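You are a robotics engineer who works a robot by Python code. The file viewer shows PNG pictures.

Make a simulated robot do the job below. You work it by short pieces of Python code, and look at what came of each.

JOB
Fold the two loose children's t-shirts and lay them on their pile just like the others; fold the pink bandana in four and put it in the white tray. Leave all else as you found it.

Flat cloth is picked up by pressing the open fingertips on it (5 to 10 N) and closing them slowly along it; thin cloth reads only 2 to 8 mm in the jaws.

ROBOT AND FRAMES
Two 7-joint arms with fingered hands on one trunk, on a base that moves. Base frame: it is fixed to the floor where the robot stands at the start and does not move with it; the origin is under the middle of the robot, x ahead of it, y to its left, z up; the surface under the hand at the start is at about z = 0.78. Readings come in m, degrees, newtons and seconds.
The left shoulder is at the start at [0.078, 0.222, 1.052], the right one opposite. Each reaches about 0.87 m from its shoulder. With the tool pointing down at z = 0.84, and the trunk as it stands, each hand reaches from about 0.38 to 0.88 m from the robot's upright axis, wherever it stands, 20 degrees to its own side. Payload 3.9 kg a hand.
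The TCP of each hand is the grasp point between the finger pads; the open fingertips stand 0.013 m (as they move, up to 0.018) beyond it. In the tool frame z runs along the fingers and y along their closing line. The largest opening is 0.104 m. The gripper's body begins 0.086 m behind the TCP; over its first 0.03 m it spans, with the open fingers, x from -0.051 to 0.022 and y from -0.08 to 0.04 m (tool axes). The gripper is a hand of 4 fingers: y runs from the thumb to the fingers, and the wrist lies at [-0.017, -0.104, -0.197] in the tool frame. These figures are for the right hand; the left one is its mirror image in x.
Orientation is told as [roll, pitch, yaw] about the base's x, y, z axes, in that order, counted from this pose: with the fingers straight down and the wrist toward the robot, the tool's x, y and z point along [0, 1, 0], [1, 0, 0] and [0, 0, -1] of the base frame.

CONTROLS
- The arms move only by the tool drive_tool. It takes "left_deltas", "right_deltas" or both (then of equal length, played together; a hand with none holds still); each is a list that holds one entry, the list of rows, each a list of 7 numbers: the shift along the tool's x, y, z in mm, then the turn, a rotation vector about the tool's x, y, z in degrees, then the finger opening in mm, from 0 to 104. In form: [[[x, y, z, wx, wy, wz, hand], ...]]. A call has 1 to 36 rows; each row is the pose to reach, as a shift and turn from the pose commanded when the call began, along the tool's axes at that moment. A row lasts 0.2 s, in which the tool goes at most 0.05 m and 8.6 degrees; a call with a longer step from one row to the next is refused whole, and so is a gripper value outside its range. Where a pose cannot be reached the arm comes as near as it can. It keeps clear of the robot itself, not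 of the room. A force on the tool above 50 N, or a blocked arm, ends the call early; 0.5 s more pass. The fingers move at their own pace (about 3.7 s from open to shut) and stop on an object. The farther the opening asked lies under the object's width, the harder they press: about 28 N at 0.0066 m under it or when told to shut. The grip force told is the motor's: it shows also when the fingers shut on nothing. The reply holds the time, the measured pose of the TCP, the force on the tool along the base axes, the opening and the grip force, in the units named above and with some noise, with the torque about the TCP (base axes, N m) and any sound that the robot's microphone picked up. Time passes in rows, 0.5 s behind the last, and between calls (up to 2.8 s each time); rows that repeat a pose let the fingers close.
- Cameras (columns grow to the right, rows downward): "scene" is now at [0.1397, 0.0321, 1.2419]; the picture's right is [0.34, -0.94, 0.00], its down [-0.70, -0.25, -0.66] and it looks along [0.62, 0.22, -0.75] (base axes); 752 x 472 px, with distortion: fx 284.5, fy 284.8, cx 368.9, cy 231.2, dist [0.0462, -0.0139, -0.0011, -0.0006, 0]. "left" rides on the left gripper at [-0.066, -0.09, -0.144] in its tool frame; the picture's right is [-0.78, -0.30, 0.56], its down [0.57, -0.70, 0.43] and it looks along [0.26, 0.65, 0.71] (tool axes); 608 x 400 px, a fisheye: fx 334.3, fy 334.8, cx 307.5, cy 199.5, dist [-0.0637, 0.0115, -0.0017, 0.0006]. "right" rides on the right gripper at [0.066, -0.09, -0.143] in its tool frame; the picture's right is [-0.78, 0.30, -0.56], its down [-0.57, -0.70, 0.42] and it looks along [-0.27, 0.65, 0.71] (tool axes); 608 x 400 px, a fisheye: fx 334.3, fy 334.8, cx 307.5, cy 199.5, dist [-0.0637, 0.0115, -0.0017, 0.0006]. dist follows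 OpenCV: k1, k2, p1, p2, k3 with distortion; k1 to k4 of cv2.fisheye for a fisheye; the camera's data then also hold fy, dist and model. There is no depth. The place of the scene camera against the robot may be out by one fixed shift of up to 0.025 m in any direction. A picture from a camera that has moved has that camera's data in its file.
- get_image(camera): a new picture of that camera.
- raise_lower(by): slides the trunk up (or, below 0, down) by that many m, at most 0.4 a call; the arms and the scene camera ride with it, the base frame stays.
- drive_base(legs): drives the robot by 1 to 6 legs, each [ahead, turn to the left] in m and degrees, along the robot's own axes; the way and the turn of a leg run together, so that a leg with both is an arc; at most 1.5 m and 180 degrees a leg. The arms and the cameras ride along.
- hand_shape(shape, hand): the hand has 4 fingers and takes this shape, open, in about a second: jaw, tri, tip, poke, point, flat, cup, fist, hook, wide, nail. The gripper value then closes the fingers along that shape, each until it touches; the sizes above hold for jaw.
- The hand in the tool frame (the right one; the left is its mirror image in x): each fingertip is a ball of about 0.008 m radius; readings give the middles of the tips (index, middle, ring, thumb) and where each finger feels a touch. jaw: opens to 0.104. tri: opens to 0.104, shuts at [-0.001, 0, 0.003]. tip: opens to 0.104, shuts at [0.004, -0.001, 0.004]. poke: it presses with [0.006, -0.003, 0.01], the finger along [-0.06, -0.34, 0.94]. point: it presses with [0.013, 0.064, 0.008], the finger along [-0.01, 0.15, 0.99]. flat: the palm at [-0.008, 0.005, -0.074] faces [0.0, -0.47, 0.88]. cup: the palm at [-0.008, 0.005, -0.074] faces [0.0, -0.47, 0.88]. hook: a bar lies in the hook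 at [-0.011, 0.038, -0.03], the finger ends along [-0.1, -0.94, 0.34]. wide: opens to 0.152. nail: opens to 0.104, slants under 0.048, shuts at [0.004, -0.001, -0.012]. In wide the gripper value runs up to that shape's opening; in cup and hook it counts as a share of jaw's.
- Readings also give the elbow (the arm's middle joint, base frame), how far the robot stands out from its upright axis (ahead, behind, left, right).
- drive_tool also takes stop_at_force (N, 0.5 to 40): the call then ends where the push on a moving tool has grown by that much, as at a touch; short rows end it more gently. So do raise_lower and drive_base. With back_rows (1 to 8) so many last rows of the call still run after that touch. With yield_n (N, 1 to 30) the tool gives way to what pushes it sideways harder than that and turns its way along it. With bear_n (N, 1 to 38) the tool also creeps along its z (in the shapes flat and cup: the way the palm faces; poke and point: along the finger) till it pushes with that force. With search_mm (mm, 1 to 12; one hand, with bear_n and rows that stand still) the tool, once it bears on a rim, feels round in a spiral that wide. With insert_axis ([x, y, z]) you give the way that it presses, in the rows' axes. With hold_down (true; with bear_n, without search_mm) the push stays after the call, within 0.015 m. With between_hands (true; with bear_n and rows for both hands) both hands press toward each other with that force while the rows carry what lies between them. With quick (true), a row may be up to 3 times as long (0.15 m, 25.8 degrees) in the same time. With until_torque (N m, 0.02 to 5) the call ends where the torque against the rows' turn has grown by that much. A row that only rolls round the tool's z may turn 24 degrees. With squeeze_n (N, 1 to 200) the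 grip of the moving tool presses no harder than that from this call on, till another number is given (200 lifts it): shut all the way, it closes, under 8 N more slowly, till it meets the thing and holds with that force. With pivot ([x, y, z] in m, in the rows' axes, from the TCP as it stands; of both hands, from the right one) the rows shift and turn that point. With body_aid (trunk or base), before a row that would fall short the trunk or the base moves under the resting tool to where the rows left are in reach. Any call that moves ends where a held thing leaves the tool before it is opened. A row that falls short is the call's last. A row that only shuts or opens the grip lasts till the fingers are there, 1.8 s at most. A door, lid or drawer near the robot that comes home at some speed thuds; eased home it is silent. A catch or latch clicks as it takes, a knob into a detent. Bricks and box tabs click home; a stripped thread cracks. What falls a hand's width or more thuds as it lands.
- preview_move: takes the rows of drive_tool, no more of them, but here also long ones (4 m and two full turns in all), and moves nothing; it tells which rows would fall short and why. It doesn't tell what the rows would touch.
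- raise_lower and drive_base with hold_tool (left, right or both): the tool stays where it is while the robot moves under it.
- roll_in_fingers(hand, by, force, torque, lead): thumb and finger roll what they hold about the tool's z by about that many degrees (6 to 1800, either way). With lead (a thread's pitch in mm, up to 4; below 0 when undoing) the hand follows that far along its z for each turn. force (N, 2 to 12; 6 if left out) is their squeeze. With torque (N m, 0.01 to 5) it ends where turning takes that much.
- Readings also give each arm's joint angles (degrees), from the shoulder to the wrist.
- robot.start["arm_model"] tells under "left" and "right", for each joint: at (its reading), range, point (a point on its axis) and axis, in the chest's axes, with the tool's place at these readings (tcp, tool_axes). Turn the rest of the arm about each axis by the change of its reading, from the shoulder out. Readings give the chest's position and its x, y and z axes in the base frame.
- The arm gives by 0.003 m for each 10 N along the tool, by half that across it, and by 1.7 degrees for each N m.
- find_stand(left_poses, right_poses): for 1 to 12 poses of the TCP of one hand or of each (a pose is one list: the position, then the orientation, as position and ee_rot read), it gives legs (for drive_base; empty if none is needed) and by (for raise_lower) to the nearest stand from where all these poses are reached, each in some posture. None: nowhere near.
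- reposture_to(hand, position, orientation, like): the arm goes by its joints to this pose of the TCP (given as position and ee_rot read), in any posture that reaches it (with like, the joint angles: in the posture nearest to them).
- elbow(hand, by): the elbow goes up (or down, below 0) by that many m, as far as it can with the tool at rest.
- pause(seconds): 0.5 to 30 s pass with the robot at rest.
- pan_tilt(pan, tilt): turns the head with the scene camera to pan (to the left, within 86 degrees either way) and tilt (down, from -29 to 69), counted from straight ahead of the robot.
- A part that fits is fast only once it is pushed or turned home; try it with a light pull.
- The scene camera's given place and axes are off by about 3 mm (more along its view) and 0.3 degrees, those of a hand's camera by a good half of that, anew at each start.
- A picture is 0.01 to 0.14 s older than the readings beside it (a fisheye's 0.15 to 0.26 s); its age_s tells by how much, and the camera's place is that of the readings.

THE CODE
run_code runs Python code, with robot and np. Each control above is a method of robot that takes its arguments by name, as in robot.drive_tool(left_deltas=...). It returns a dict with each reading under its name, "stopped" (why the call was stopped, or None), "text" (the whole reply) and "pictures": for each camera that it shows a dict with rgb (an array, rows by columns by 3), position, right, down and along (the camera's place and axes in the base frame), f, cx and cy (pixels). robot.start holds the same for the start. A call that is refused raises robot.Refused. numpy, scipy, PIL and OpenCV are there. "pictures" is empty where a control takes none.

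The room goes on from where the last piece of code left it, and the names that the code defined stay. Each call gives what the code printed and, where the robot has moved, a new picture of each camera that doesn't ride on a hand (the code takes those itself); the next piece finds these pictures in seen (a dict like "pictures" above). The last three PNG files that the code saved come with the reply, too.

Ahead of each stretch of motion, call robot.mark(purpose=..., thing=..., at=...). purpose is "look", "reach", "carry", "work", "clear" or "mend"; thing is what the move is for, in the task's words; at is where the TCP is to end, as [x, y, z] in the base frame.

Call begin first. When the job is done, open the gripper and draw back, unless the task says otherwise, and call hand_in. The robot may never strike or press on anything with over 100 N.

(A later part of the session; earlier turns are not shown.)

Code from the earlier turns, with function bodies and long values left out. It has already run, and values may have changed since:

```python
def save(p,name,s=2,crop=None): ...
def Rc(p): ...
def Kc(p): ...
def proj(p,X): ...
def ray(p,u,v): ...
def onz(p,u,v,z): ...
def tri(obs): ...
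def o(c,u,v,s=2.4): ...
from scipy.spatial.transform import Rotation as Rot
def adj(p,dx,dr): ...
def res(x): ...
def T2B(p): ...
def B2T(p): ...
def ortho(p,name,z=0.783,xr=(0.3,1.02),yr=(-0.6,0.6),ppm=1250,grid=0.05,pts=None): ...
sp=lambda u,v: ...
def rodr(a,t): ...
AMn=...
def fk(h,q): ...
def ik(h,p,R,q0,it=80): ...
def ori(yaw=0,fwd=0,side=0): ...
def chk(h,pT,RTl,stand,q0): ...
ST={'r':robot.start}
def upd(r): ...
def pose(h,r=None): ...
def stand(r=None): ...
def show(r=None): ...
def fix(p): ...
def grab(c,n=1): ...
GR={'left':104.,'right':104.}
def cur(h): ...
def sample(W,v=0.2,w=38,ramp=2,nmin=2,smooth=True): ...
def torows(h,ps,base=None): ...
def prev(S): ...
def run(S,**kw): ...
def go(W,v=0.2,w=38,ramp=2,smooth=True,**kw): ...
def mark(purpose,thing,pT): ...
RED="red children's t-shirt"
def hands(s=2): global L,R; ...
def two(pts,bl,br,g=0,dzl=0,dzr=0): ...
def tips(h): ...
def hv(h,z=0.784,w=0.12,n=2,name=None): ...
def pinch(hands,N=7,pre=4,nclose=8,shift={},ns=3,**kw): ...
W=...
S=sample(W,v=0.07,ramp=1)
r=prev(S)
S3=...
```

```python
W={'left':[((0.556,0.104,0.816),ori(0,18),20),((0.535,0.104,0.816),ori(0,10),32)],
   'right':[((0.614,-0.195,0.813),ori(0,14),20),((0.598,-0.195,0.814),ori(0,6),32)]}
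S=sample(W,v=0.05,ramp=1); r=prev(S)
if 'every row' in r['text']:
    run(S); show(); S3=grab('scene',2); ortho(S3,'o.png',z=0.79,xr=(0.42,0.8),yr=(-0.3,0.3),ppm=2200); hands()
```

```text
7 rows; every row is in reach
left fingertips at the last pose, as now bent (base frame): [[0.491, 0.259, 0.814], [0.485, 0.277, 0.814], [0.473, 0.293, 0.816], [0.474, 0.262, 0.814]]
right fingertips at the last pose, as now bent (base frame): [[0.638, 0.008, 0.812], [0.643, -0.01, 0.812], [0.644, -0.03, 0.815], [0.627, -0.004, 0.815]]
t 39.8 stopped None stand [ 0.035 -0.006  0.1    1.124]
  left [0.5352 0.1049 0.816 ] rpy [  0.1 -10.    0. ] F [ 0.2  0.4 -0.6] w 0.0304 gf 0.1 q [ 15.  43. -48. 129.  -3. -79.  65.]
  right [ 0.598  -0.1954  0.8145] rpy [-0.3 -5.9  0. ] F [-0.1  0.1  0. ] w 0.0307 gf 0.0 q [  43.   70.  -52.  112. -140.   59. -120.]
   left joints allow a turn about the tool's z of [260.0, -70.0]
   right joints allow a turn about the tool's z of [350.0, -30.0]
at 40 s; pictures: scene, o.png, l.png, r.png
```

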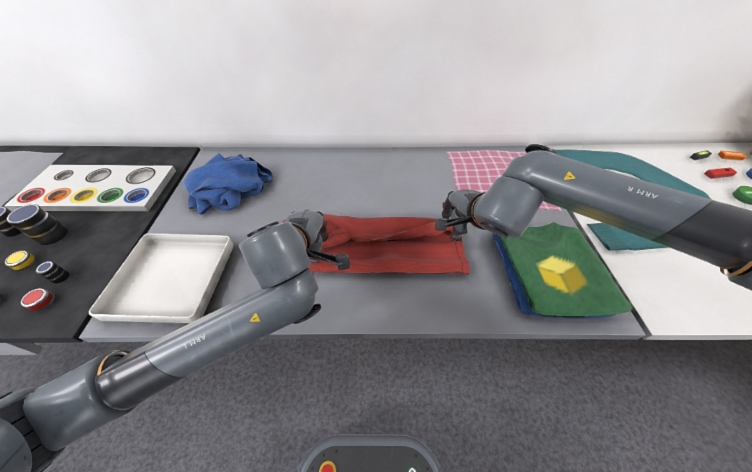

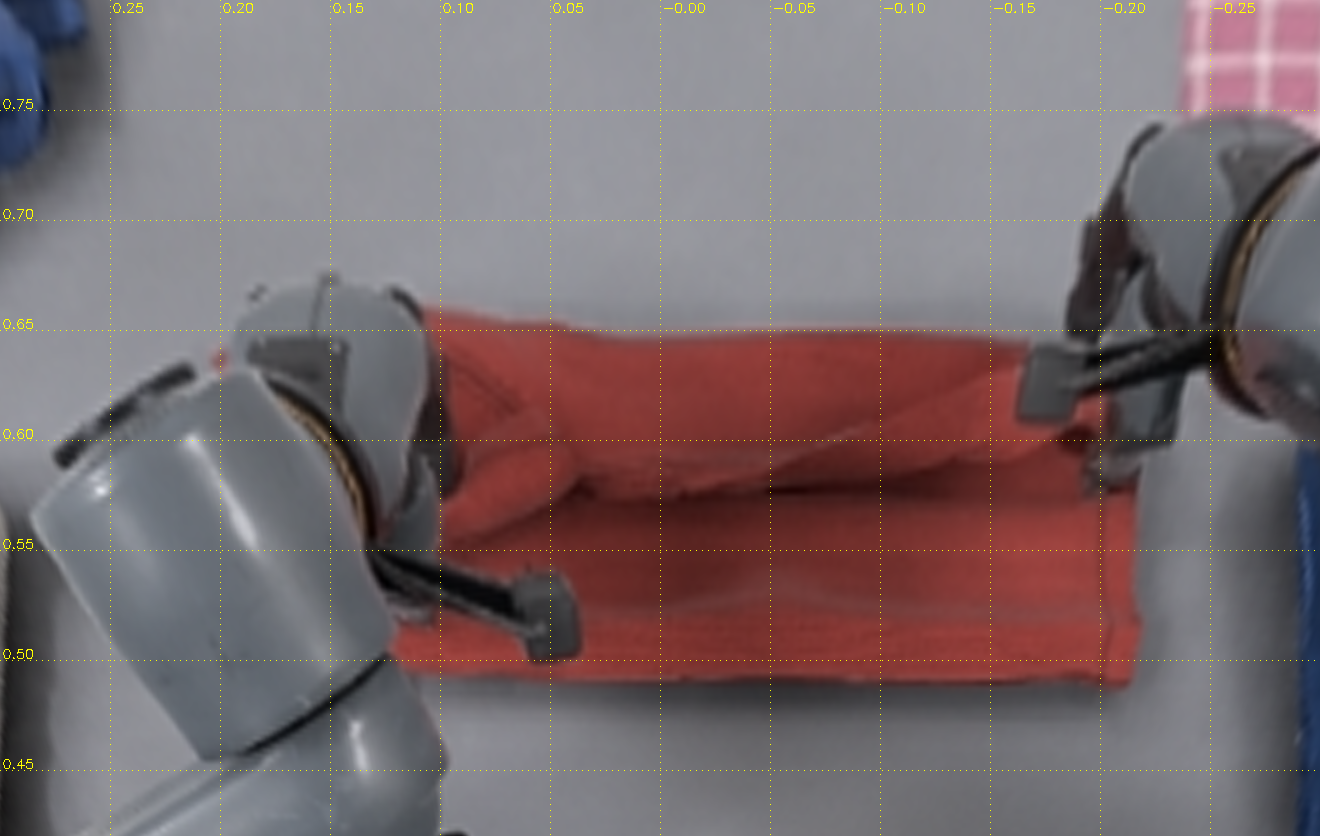

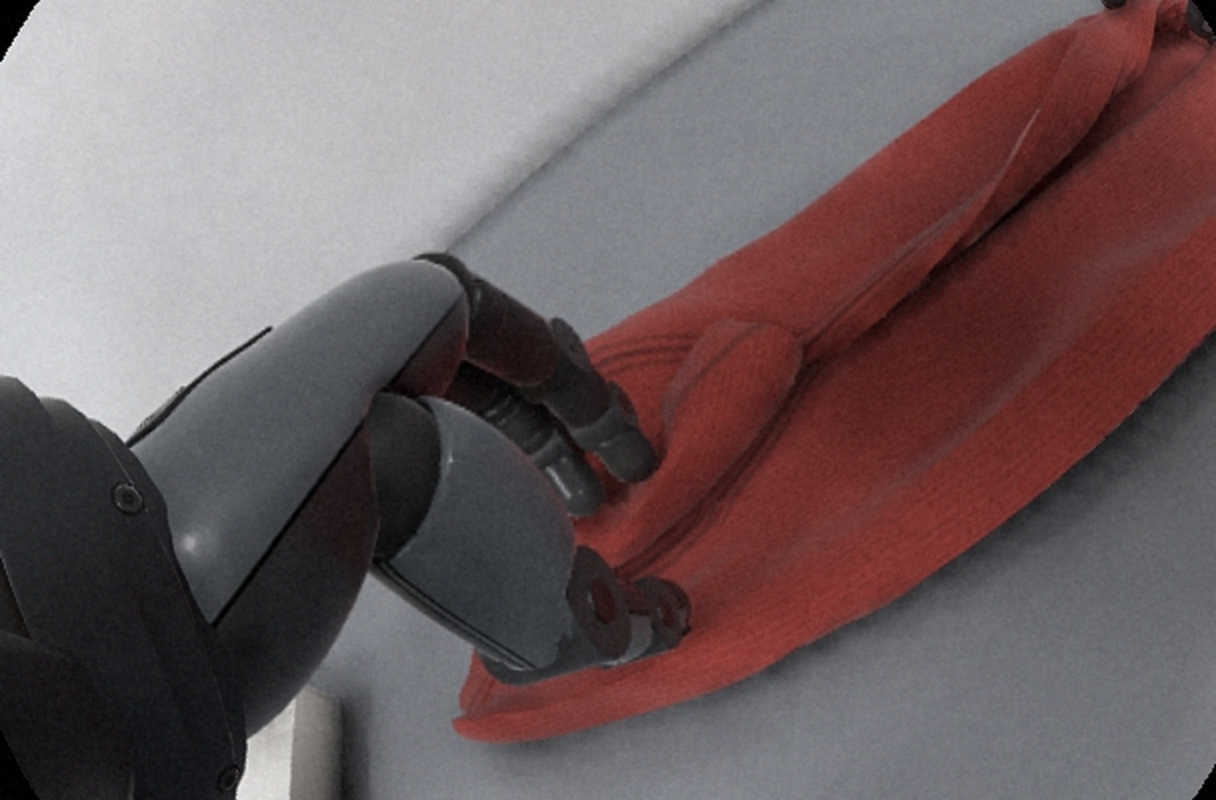

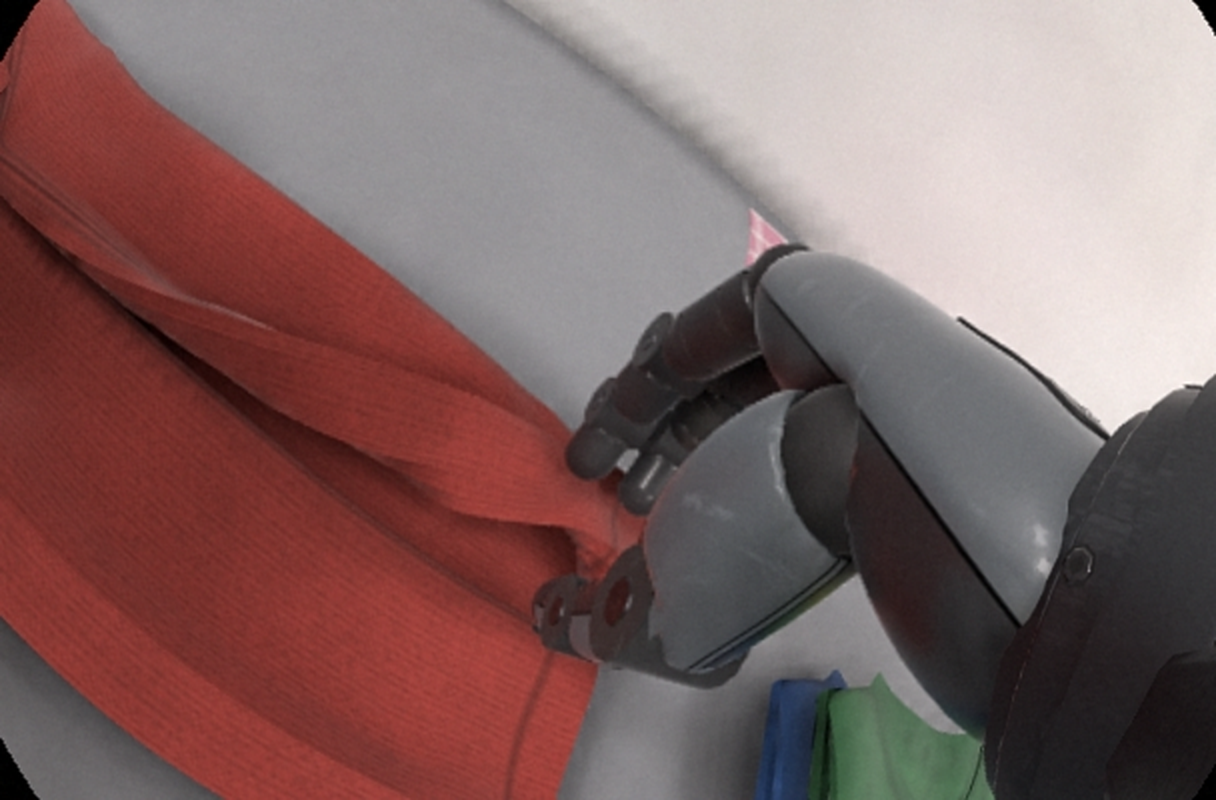

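```python
L=hv('left',z=0.798,w=0.1); R=hv('right',z=0.798,w=0.1); save(L,'l.png',6,(250,110,470,330))
```

```text
at 40 s; pictures: lo.png, ro.png, l.png
```

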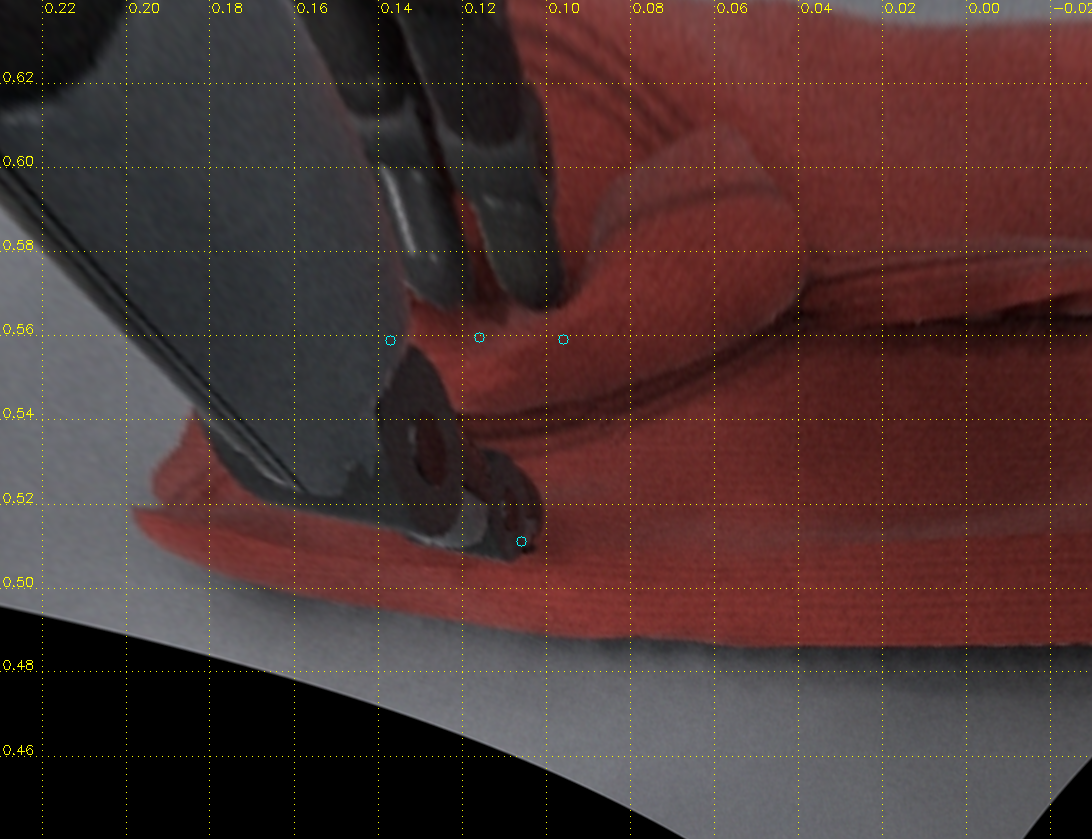

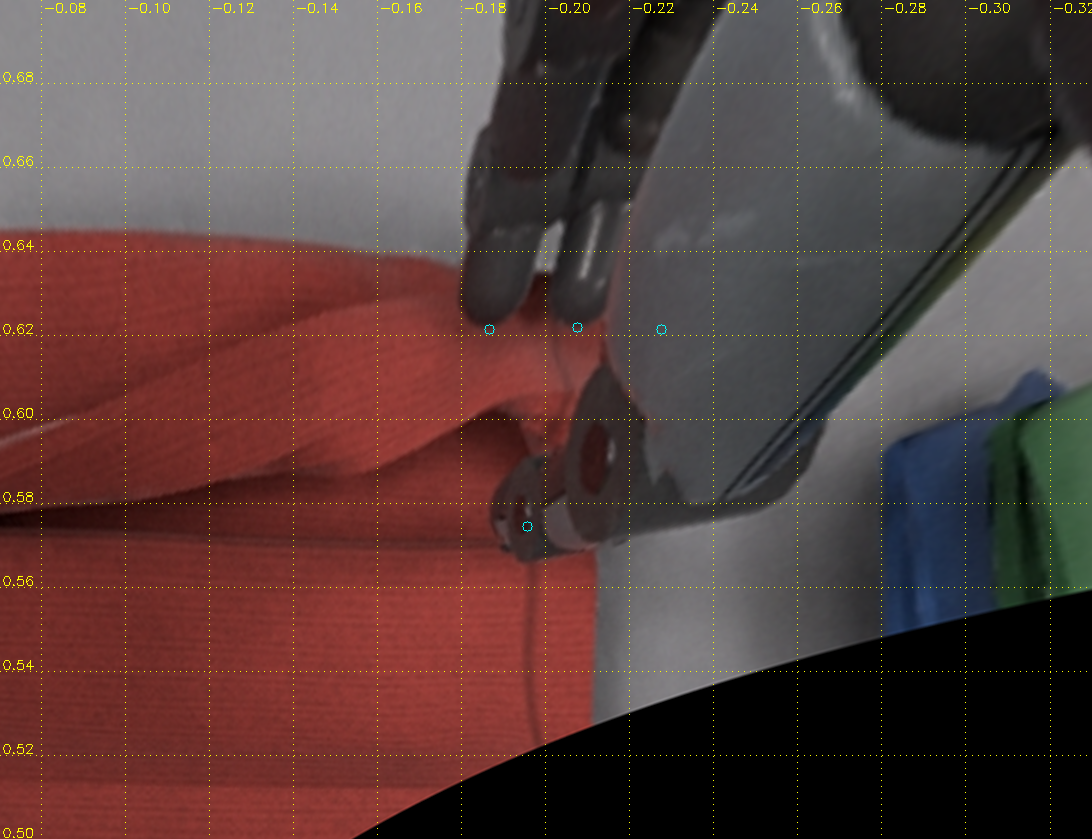

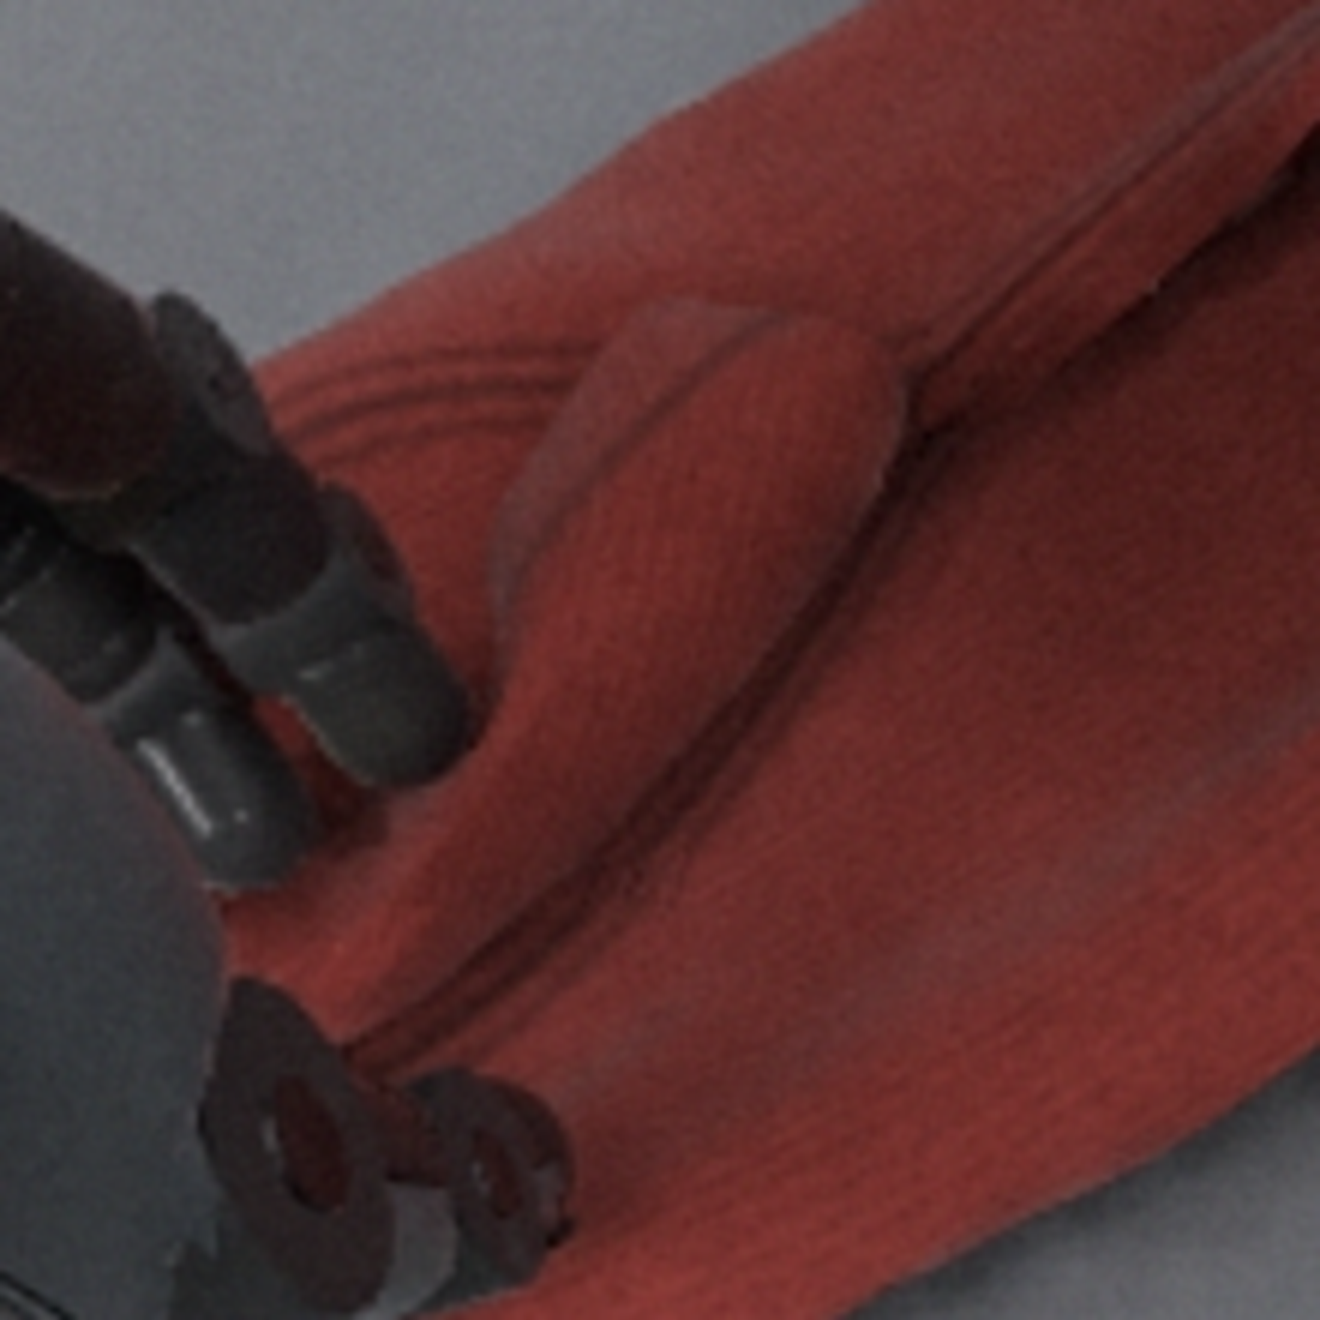

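```python
W={'left':[((0.538,0.098,0.811),ori(0,-6),32),((0.515,0.086,0.809),ori(0,-14),32),((0.488,0.078,0.812),ori(0,-14),32),((0.478,0.078,0.835),ori(0,-10),32)],
   'right':[((0.597,-0.19,0.813),ori(0,-6),32),((0.57,-0.19,0.813),ori(0,-14),32),((0.542,-0.19,0.814),ori(0,-14),32),((0.532,-0.19,0.838),ori(0,-10),32)]}
S=sample(W,v=0.06,ramp=1); r=prev(S)
if 'every row' in r['text']:
    mark('work',RED,W['left'][-1][0]); run(S); show(); S3=grab('scene',2); ortho(S3,'o.png',z=0.79,xr=(0.42,0.8),yr=(-0.3,0.3),ppm=2200); hands()
```

```text
10 rows; every row is in reach
left fingertips at the last pose, as now bent (base frame): [[0.456, 0.219, 0.827], [0.45, 0.238, 0.827], [0.444, 0.258, 0.83], [0.408, 0.212, 0.836]]
right fingertips at the last pose, as now bent (base frame): [[0.582, -0.003, 0.829], [0.59, -0.022, 0.829], [0.597, -0.041, 0.833], [0.541, -0.026, 0.838]]
t 42.3 stopped None stand [ 0.035 -0.006  0.1    1.125]
  left [0.4784 0.0775 0.8352] rpy [-0.2 10.   0. ] F [ 0.3  0.1 -0.5] w 0.0307 gf 0.1 q [  22.   37.  -45.  133.   20. -102.   63.]
  right [ 0.5315 -0.1899  0.8371] rpy [ 0.3  9.9 -0.1] F [-0.3 -0.1  0.3] w 0.031 gf 0.0 q [  46.   74.  -51.  115. -120.   69. -127.]
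   left joints allow a turn about the tool's z of [250.0, -20.0]
   right joints allow a turn about the tool's z of [320.0, -30.0]
at 42 s; pictures: scene, o.png, l.png, r.png
```

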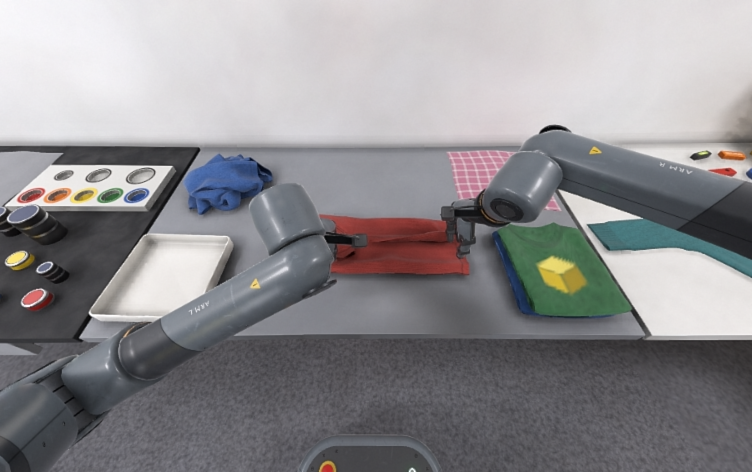

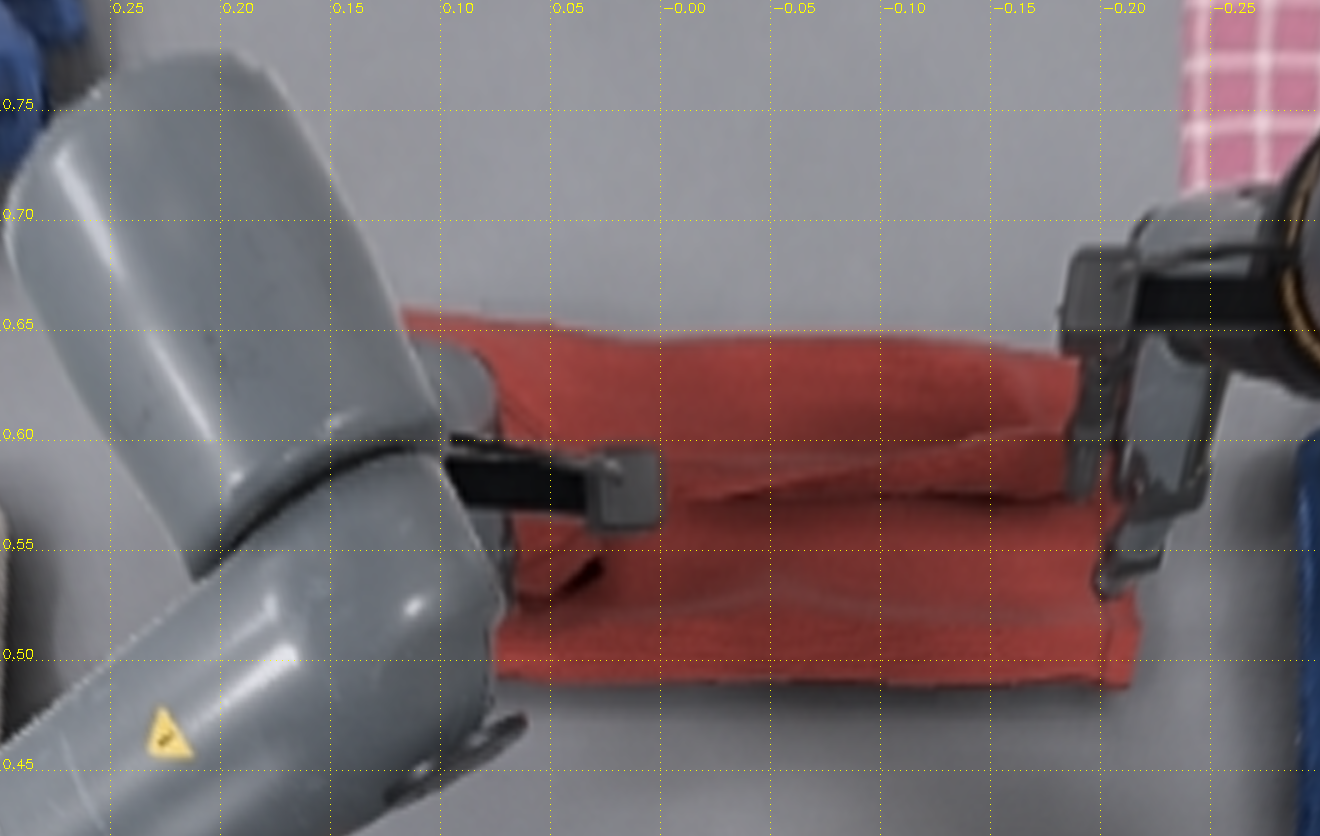

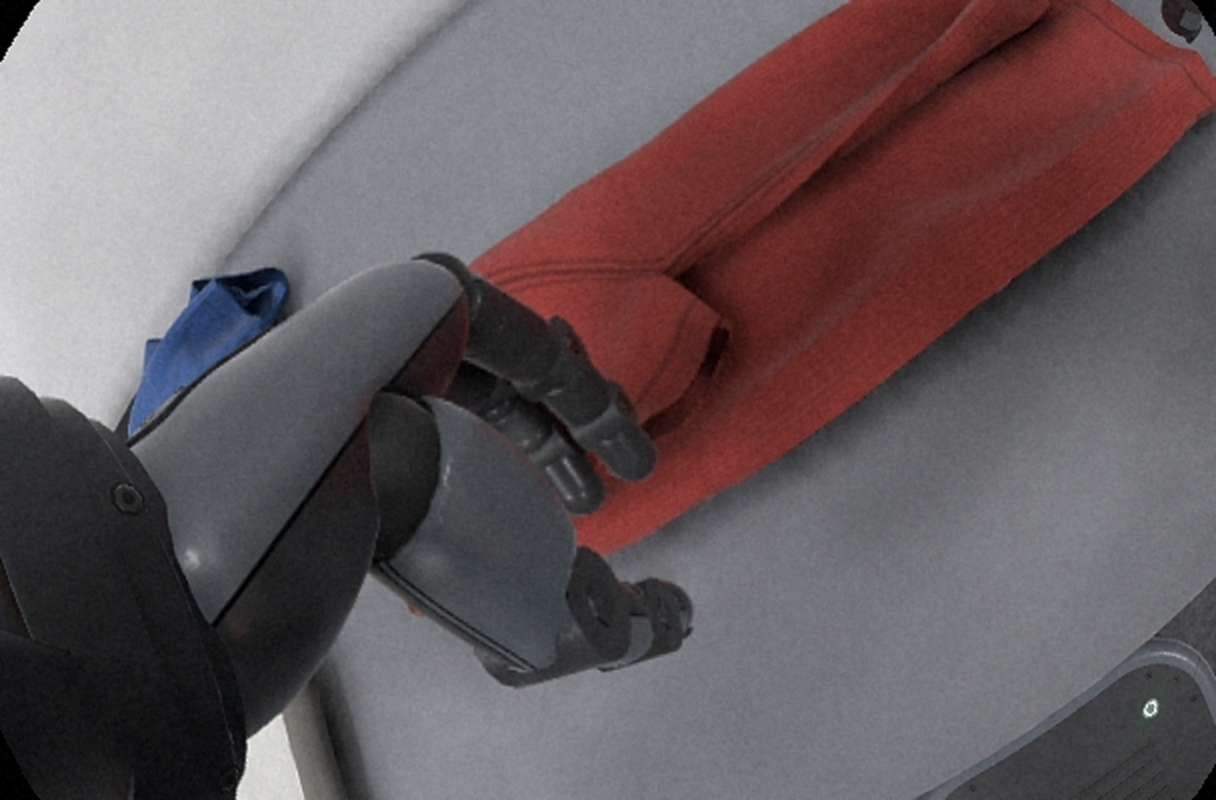

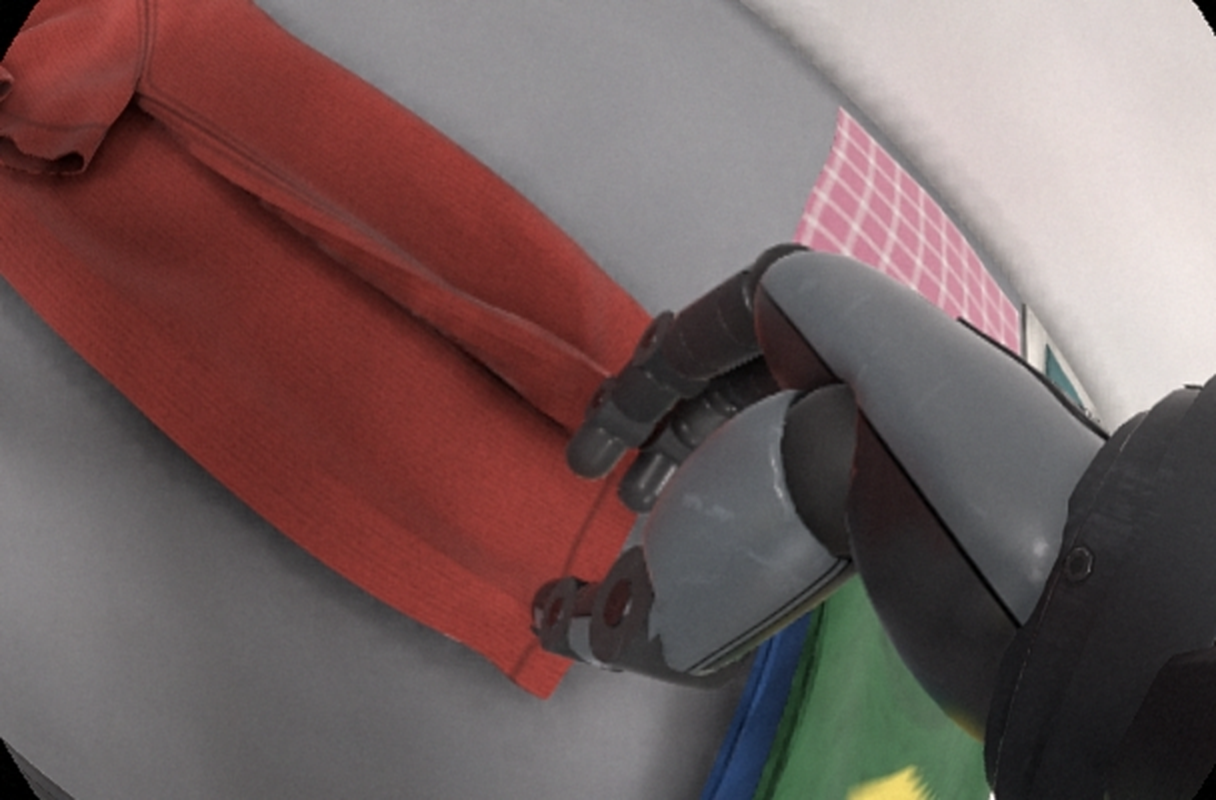

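```python
def ikbest(h,pT,Rr,st,seeds=None,n=0):
    out=[]
    for q0 in seeds:
        q,e=chk(h,pT,Rr,st,q0)
        if e<1e-3:
            m=np.minimum(q-AMn[h]['rng'][:,0],AMn[h]['rng'][:,1]-q).min(); out.append((m,q))
    return sorted(out,key=lambda x:-x[0])
SEED=[[30,50,-40,110,20,-70,50],[50,40,-40,90,30,-60,0],[50,40,-40,90,30,-60,100],[60,20,-60,90,0,-60,60],[40,60,-20,110,60,-80,-30],[70,30,-70,90,40,-50,-40]]
def rep(h,lst,st,seeds=SEED):
    for pT,Rr,tag in lst:
        b=ikbest(h,pT,Rr,st,seeds); print('  ',h,tag,pT,[(round(m),np.round(q).astype(int).tolist()) for m,q in b[:2]])
st=stand()
print('fold'); 
rep('left',[((0.625,-0.19,0.795),ori(-90),-90),((0.63,0,0.97),ori(-90),-90),((0.63,0.19,0.82),ori(-90,0,-20),-90)],st)
rep('right',[((0.51,-0.19,0.795),ori(90),90),((0.51,0,0.97),ori(90),90),((0.51,0.19,0.82),ori(90,0,-20),90)],st)
for st in [stand(),(0.035,0,-20,1.125),(0.035,0,-35,1.125)]:
    print('carry',st)
    rep('left',[((0.63,0,0.8),ori(y),y) for y in (-90,-120,-135)]+[((0.6,-0.33,1.03),ori(y),y) for y in (0,-30,-45)]+[((0.40,-0.33,0.84),ori(y),y) for y in (0,-30,-45)],st)
    rep('right',[((0.51,0,0.8),ori(y),y) for y in (-60,-45,0)]+[((0.6,-0.45,1.03),ori(y),y) for y in (30,45,90)]+[((0.40,-0.45,0.84),ori(y),y) for y in (30,45,90)],st)
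```

```text
fold
   left -90 (0.625, -0.19, 0.795) [(32, [78, 9, -74, 55, 101, -51, -39]), (31, [76, 8, -72, 55, 98, -52, -39])]
   left -90 (0.63, 0, 0.97) [(45, [76, 46, -57, 88, 107, -70, -35]), (41, [72, 43, -51, 89, 102, -74, -34])]
   left -90 (0.63, 0.19, 0.82) [(40, [43, 52, -36, 75, 120, -75, -77]), (40, [43, 52, -35, 75, 119, -75, -77])]
   right 90 (0.51, -0.19, 0.795) [(29, [17, 53, -22, 115, 86, -79, -51]), (29, [23, 63, -31, 115, 94, -69, -51])]
   right 90 (0.51, 0, 0.97) [(26, [48, 36, -31, 118, 82, -89, -16]), (25, [50, 40, -34, 119, 85, -85, -16])]
   right 90 (0.51, 0.19, 0.82) [(32, [79, 9, -76, 79, 80, -68, -6]), (31, [77, 8, -74, 78, 77, -70, -6])]
carry (np.float64(0.034723718453234576), np.float64(-0.005687123770456956), 0.09999999999999787, np.float64(1.1250999999999998))
   left -90 (0.63, 0, 0.8) [(57, [70, 41, -74, 82, 107, -52, -46]), (57, [63, 38, -64, 82, 98, -58, -45])]
   left -120 (0.63, 0, 0.8) [(40, [75, 28, -72, 59, 119, -75, -83]), (35, [69, 27, -62, 60, 109, -80, -80])]
   left -135 (0.63, 0, 0.8) [(28, [78, 19, -72, 45, 119, -87, -99]), (26, [74, 19, -64, 46, 111, -89, -98])]
   left 0 (0.6, -0.33, 1.03) []
   left -30 (0.6, -0.33, 1.03) [(13, [101, -10, -62, 49, 58, -72, 50]), (8, [95, -15, -50, 46, 44, -77, 45])]
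   left -45 (0.6, -0.33, 1.03) [(17, [100, -6, -62, 51, 66, -66, 34]), (12, [95, -11, -51, 49, 54, -71, 31])]
   left 0 (0.4, -0.33, 0.84) [(2, [74, -21, -82, 73, 32, -98, 106]), (2, [74, -21, -82, 73, 32, -98, 106])]
   left -30 (0.4, -0.33, 0.84) [(12, [70, -11, -81, 86, 28, -83, 81]), (7, [56, -16, -75, 83, 15, -87, 70])]
   left -45 (0.4, -0.33, 0.84) [(17, [71, -6, -81, 89, 32, -73, 68]), (13, [58, -10, -75, 87, 22, -78, 58])]
   right -60 (0.51, 0, 0.8) [(3, [73, 26, -87, 107, 57, -112, 157])]
   right -45 (0.51, 0, 0.8) [(3, [15, -10, -45, 96, -36, -112, 81]), (3, [16, -9, -46, 96, -35, -112, 82])]
   right 0 (0.51, 0, 0.8) [(22, [44, 37, -73, 122, 15, -91, 87]), (21, [30, 28, -61, 119, 5, -94, 73])]
   right 30 (0.6, -0.45, 1.03) [(47, [26, 94, -12, 97, 107, -67, -17]), (47, [26, 95, -13, 97, 108, -66, -17])]
   right 45 (0.6, -0.45, 1.03) [(43, [42, 94, -28, 89, 119, -72, -37]), (41, [37, 91, -20, 89, 115, -74, -35])]
   right 90 (0.6, -0.45, 1.03) [(10, [66, 77, -43, 61, 123, -105, -80]), (9, [63, 76, -38, 62, 120, -106, -79])]
   right 30 (0.4, -0.45, 0.84) [(15, [-44, 60, 35, 129, 86, -60, -26]), (14, [-34, 47, 34, 130, 78, -74, -28])]
   right 45 (0.4, -0.45, 0.84) [(21, [-41, 64, 35, 123, 98, -66, -44]), (20, [-31, 51, 34, 124, 89, -79, -43])]
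   right 90 (0.4, -0.45, 0.84) [(33, [-33, 95, 19, 105, 131, -75, -93]), (32, [-26, 82, 20, 107, 120, -83, -86])]
carry (0.035, 0, -20, 1.125)
   left -90 (0.63, 0, 0.8) [(41, [24, 48, -22, 103, 78, -74, -38]), (41, [29, 57, -31, 103, 85, -66, -37])]
   left -120 (0.63, 0, 0.8) [(44, [52, 61, -55, 89, 113, -71, -72]), (43, [61, 64, -68, 88, 121, -66, -75])]
   left -135 (0.63, 0, 0.8) [(39, [64, 59, -69, 81, 122, -76, -89]), (35, [57, 57, -59, 81, 116, -80, -86])]
   left 0 (0.6, -0.33, 1.03) [(14, [88, 10, -60, 69, 43, -101, 86]), (9, [80, 1, -46, 65, 25, -106, 77])]
   left -30 (0.6, -0.33, 1.03) [(30, [84, 20, -60, 81, 50, -85, 63]), (23, [76, 11, -46, 78, 36, -92, 54])]
   left -45 (0.6, -0.33, 1.03) [(38, [84, 24, -59, 83, 57, -77, 48]), (31, [76, 17, -48, 81, 46, -84, 42])]
   left 0 (0.4, -0.33, 0.84) [(5, [37, -18, -59, 81, -15, -110, 84]), (4, [62, -2, -75, 90, 24, -111, 110])]
   left -30 (0.4, -0.33, 0.84) [(22, [62, 10, -77, 102, 24, -93, 88]), (18, [47, 2, -68, 98, 9, -97, 74])]
   left -45 (0.4, -0.33, 0.84) [(33, [62, 15, -77, 105, 27, -82, 76]), (27, [49, 8, -68, 103, 16, -88, 64])]
   right -60 (0.51, 0, 0.8) [(3, [71, 0, -85, 87, 44, -112, 139])]
   right -45 (0.51, 0, 0.8) [(6, [29, -16, -61, 81, -20, -109, 88]), (5, [32, -14, -62, 82, -16, -110, 90])]
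   right 0 (0.51, 0, 0.8) [(32, [56, 17, -80, 106, 20, -83, 80]), (28, [43, 10, -71, 104, 10, -87, 68])]
   right 30 (0.6, -0.45, 1.03) [(41, [68, 61, -43, 81, 95, -74, -18]), (40, [67, 60, -40, 81, 93, -75, -18])]
   right 45 (0.6, -0.45, 1.03) [(36, [73, 58, -46, 70, 105, -79, -38]), (34, [72, 56, -42, 70, 102, -81, -37])]
   right 90 (0.6, -0.45, 1.03) []
   right 30 (0.4, -0.45, 0.84) [(24, [1, 58, -1, 120, 76, -71, -23]), (23, [2, 71, -7, 121, 83, -60, -21])]
   right 45 (0.4, -0.45, 0.84) [(29, [7, 60, -3, 115, 87, -76, -39]), (29, [9, 72, -11, 115, 96, -65, -39])]
   right 90 (0.4, -0.45, 0.84) [(37, [54, 80, -61, 97, 127, -77, -89]), (35, [49, 78, -53, 97, 124, -80, -87])]
carry (0.035, 0, -35, 1.125)
   left -90 (0.63, 0, 0.8) [(31, [-2, 59, 0, 113, 83, -69, -38]), (31, [-1, 74, -9, 113, 93, -57, -37])]
   left -120 (0.63, 0, 0.8) [(43, [22, 80, -30, 101, 115, -68, -72]), (43, [21, 79, -29, 101, 115, -69, -72])]
   left -135 (0.63, 0, 0.8) [(39, [42, 82, -53, 95, 125, -72, -88]), (35, [49, 84, -63, 95, 129, -70, -91])]
   left 0 (0.6, -0.33, 1.03) [(4, [76, 31, -54, 90, 42, -111, 92]), (2, [73, 28, -50, 89, 37, -113, 89])]
   left -30 (0.6, -0.33, 1.03) [(22, [73, 41, -53, 99, 49, -93, 68]), (14, [64, 30, -39, 96, 35, -101, 58])]
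   left -45 (0.6, -0.33, 1.03) [(31, [72, 45, -52, 101, 55, -84, 54]), (23, [63, 35, -39, 99, 44, -92, 47])]
   left 0 (0.4, -0.33, 0.84) [(3, [23, -14, -46, 92, -32, -112, 76]), (2, [24, -13, -47, 92, -31, -113, 77])]
   left -30 (0.4, -0.33, 0.84) [(16, [54, 27, -72, 115, 22, -99, 93]), (12, [39, 16, -61, 111, 6, -103, 77])]
   left -45 (0.4, -0.33, 0.84) [(26, [53, 32, -72, 118, 23, -88, 81]), (22, [40, 23, -61, 115, 13, -93, 67])]
   right -60 (0.51, 0, 0.8) [(2, [67, -21, -82, 69, 31, -108, 124]), (2, [67, -21, -83, 69, 31, -108, 124])]
   right -45 (0.51, 0, 0.8) [(7, [61, -16, -82, 76, 21, -103, 109]), (2, [48, -21, -76, 73, 4, -104, 98])]
   right 0 (0.51, 0, 0.8) [(24, [62, 1, -84, 94, 24, -77, 75]), (19, [50, -4, -77, 92, 14, -81, 64])]
   right 30 (0.6, -0.45, 1.03) [(41, [84, 34, -52, 57, 95, -74, -27]), (40, [83, 33, -50, 57, 93, -75, -27])]
   right 45 (0.6, -0.45, 1.03) [(33, [91, 26, -52, 36, 104, -82, -51]), (32, [90, 25, -48, 36, 100, -83, -51])]
   right 90 (0.6, -0.45, 1.03) []
   right 30 (0.4, -0.45, 0.84) [(34, [27, 46, -23, 110, 71, -75, -24]), (34, [30, 54, -30, 110, 77, -68, -22])]
   right 45 (0.4, -0.45, 0.84) [(40, [36, 54, -32, 104, 89, -73, -40]), (40, [43, 61, -43, 104, 96, -65, -40])]
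   right 90 (0.4, -0.45, 0.84) [(32, [69, 55, -68, 81, 122, -83, -89]), (28, [63, 53, -60, 82, 117, -87, -87])]
at 42 s; pictures: none, as the robot has not moved
```

```python
st=stand()
def toT(p,st): return Rot.from_euler('z',st[2],degrees=True).apply(p)+[st[0],st[1],st[3]]
for pA,pB in [((0.54,-0.22,0.93),(0.52,-0.2,0.9)),((0.56,-0.25,0.98),(0.52,-0.2,0.92))]:
    qa,e=chk('right',pA,ori(15,0),st,ST['r']['right_joint angles'])
    qb,e2=chk('right',pB,ori(90),st,[30,60,-30,115,90,-75,-45]); print(np.round(qa),e,np.round(qb),e2)
    for s_ in np.linspace(0,1,9):
        p,Rr,P,A=fk('right',qa+(qb-qa)*s_); print(toT(p,st).round(3),'z',Rr[:,2].round(2),'cam',toT(p+Rr@[0.066,-0.09,-0.143],st).round(2),'wrist',toT(P[5],st).round(2))
```

```text
[  45.   92.  -42.  119. -103.   54. -148.] 5.642592282889155e-05 [ 29.  66. -21. 117. 102. -80. -45.] 8.045165961325278e-05
[ 0.54 -0.22  0.93] z [ 0. -0. -1.] cam [ 0.44 -0.18  1.07] wrist [ 0.44 -0.26  1.13]
[ 0.527 -0.099  1.014] z [-0.1   0.65 -0.75] cam [ 0.45 -0.15  1.17] wrist [ 0.44 -0.25  1.15]
[ 0.548 -0.056  1.139] z [-0.05  0.99 -0.15] cam [ 0.48 -0.19  1.24] wrist [ 0.45 -0.25  1.18]
[ 0.607 -0.097  1.235] z [0.22 0.86 0.45] cam [ 0.53 -0.26  1.27] wrist [ 0.47 -0.27  1.19]
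[ 0.68  -0.184  1.249] z [0.62 0.41 0.67] cam [ 0.57 -0.33  1.22] wrist [ 0.49 -0.28  1.19]
[ 0.727 -0.259  1.172] z [ 0.93 -0.06  0.37] cam [ 0.58 -0.36  1.14] wrist [ 0.51 -0.3   1.18]
[ 0.716 -0.283  1.047] z [ 0.93 -0.28 -0.24] cam [ 0.55 -0.35  1.07] wrist [ 0.53 -0.31  1.16]
[ 0.639 -0.252  0.94 ] z [ 0.57 -0.2  -0.8 ] cam [ 0.5  -0.32  1.04] wrist [ 0.54 -0.31  1.13]
[ 0.52 -0.2   0.9 ] z [ 0.  0. -1.] cam [ 0.45 -0.29  1.04] wrist [ 0.54 -0.3   1.1 ]
[  47.   95.  -39.  113.  -93.   56. -158.] 6.221786560545788e-06 [ 30.  67. -19. 118. 104. -81. -44.] 0.00015985114429539887
[ 0.56 -0.25  0.98] z [ 0. -0. -1.] cam [ 0.46 -0.21  1.12] wrist [ 0.46 -0.29  1.18]
[ 0.556 -0.128  1.065] z [-0.04  0.66 -0.75] cam [ 0.47 -0.18  1.21] wrist [ 0.46 -0.28  1.2 ]
[ 0.575 -0.088  1.187] z [ 0.01  0.99 -0.14] cam [ 0.5  -0.22  1.29] wrist [ 0.47 -0.28  1.22]
[ 0.626 -0.132  1.278] z [0.24 0.85 0.47] cam [ 0.54 -0.29  1.3 ] wrist [ 0.48 -0.29  1.22]
[ 0.692 -0.216  1.283] z [0.62 0.38 0.69] cam [ 0.58 -0.35  1.25] wrist [ 0.5  -0.31  1.22]
[ 0.734 -0.283  1.199] z [ 0.92 -0.09  0.38] cam [ 0.58 -0.38  1.17] wrist [ 0.51 -0.32  1.21]
[ 0.721 -0.295  1.071] z [ 0.93 -0.28 -0.24] cam [ 0.55 -0.36  1.09] wrist [ 0.53 -0.32  1.18]
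[ 0.642 -0.254  0.962] z [ 0.58 -0.19 -0.8 ] cam [ 0.5  -0.32  1.06] wrist [ 0.54 -0.32  1.15]
[ 0.52 -0.2   0.92] z [ 0.  0. -1.] cam [ 0.45 -0.29  1.06] wrist [ 0.54 -0.3   1.12]
at 42 s; pictures: none, as the robot has not moved
```

```python
W={'left':[((0.51,0.10,0.89),ori(-20,-5),32),((0.60,0.13,0.95),ori(-65,0),32)],
   'right':[((0.535,-0.205,0.89),ori(0,-5),32),((0.54,-0.23,0.94),ori(10,0),32)]}
S=sample(W,v=0.18,ramp=1); r=prev(S)
if 'every row' in r['text']:
    mark('clear',RED,W['left'][-1][0]); run(S); show(); S3=grab('scene',3); ortho(S3,'o.png',z=0.79,xr=(0.42,0.8),yr=(-0.3,0.3),ppm=2200); hands()
```

```text
10 rows; every row is in reach
left fingertips at the last pose, as now bent (base frame): [[0.541, 0.283, 0.946], [0.556, 0.297, 0.946], [0.571, 0.311, 0.949], [0.514, 0.325, 0.947]]
right fingertips at the last pose, as now bent (base frame): [[0.6, -0.035, 0.936], [0.611, -0.052, 0.936], [0.621, -0.07, 0.94], [0.563, -0.065, 0.937]]
t 44.7 stopped None stand [ 0.035 -0.006  0.1    1.125]
  left [0.5993 0.1297 0.9505] rpy [  0.    0.1 -64.9] F [-0.1 -0.1  0. ] w 0.0307 gf 0.0 q [ 38.  46. -19. 112.  76. -86. -15.]
  right [ 0.5404 -0.2292  0.9401] rpy [-0.5 -0.1 10.1] F [-0.2  0.1 -0.2] w 0.031 gf 0.1 q [  45.   93.  -41.  120. -105.   57. -143.]
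   left joints allow a turn about the tool's z of [160.0, -170.0]
   right joints allow a turn about the tool's z of [330.0, -10.0]
at 45 s; pictures: scene, o.png, l.png, r.png
```

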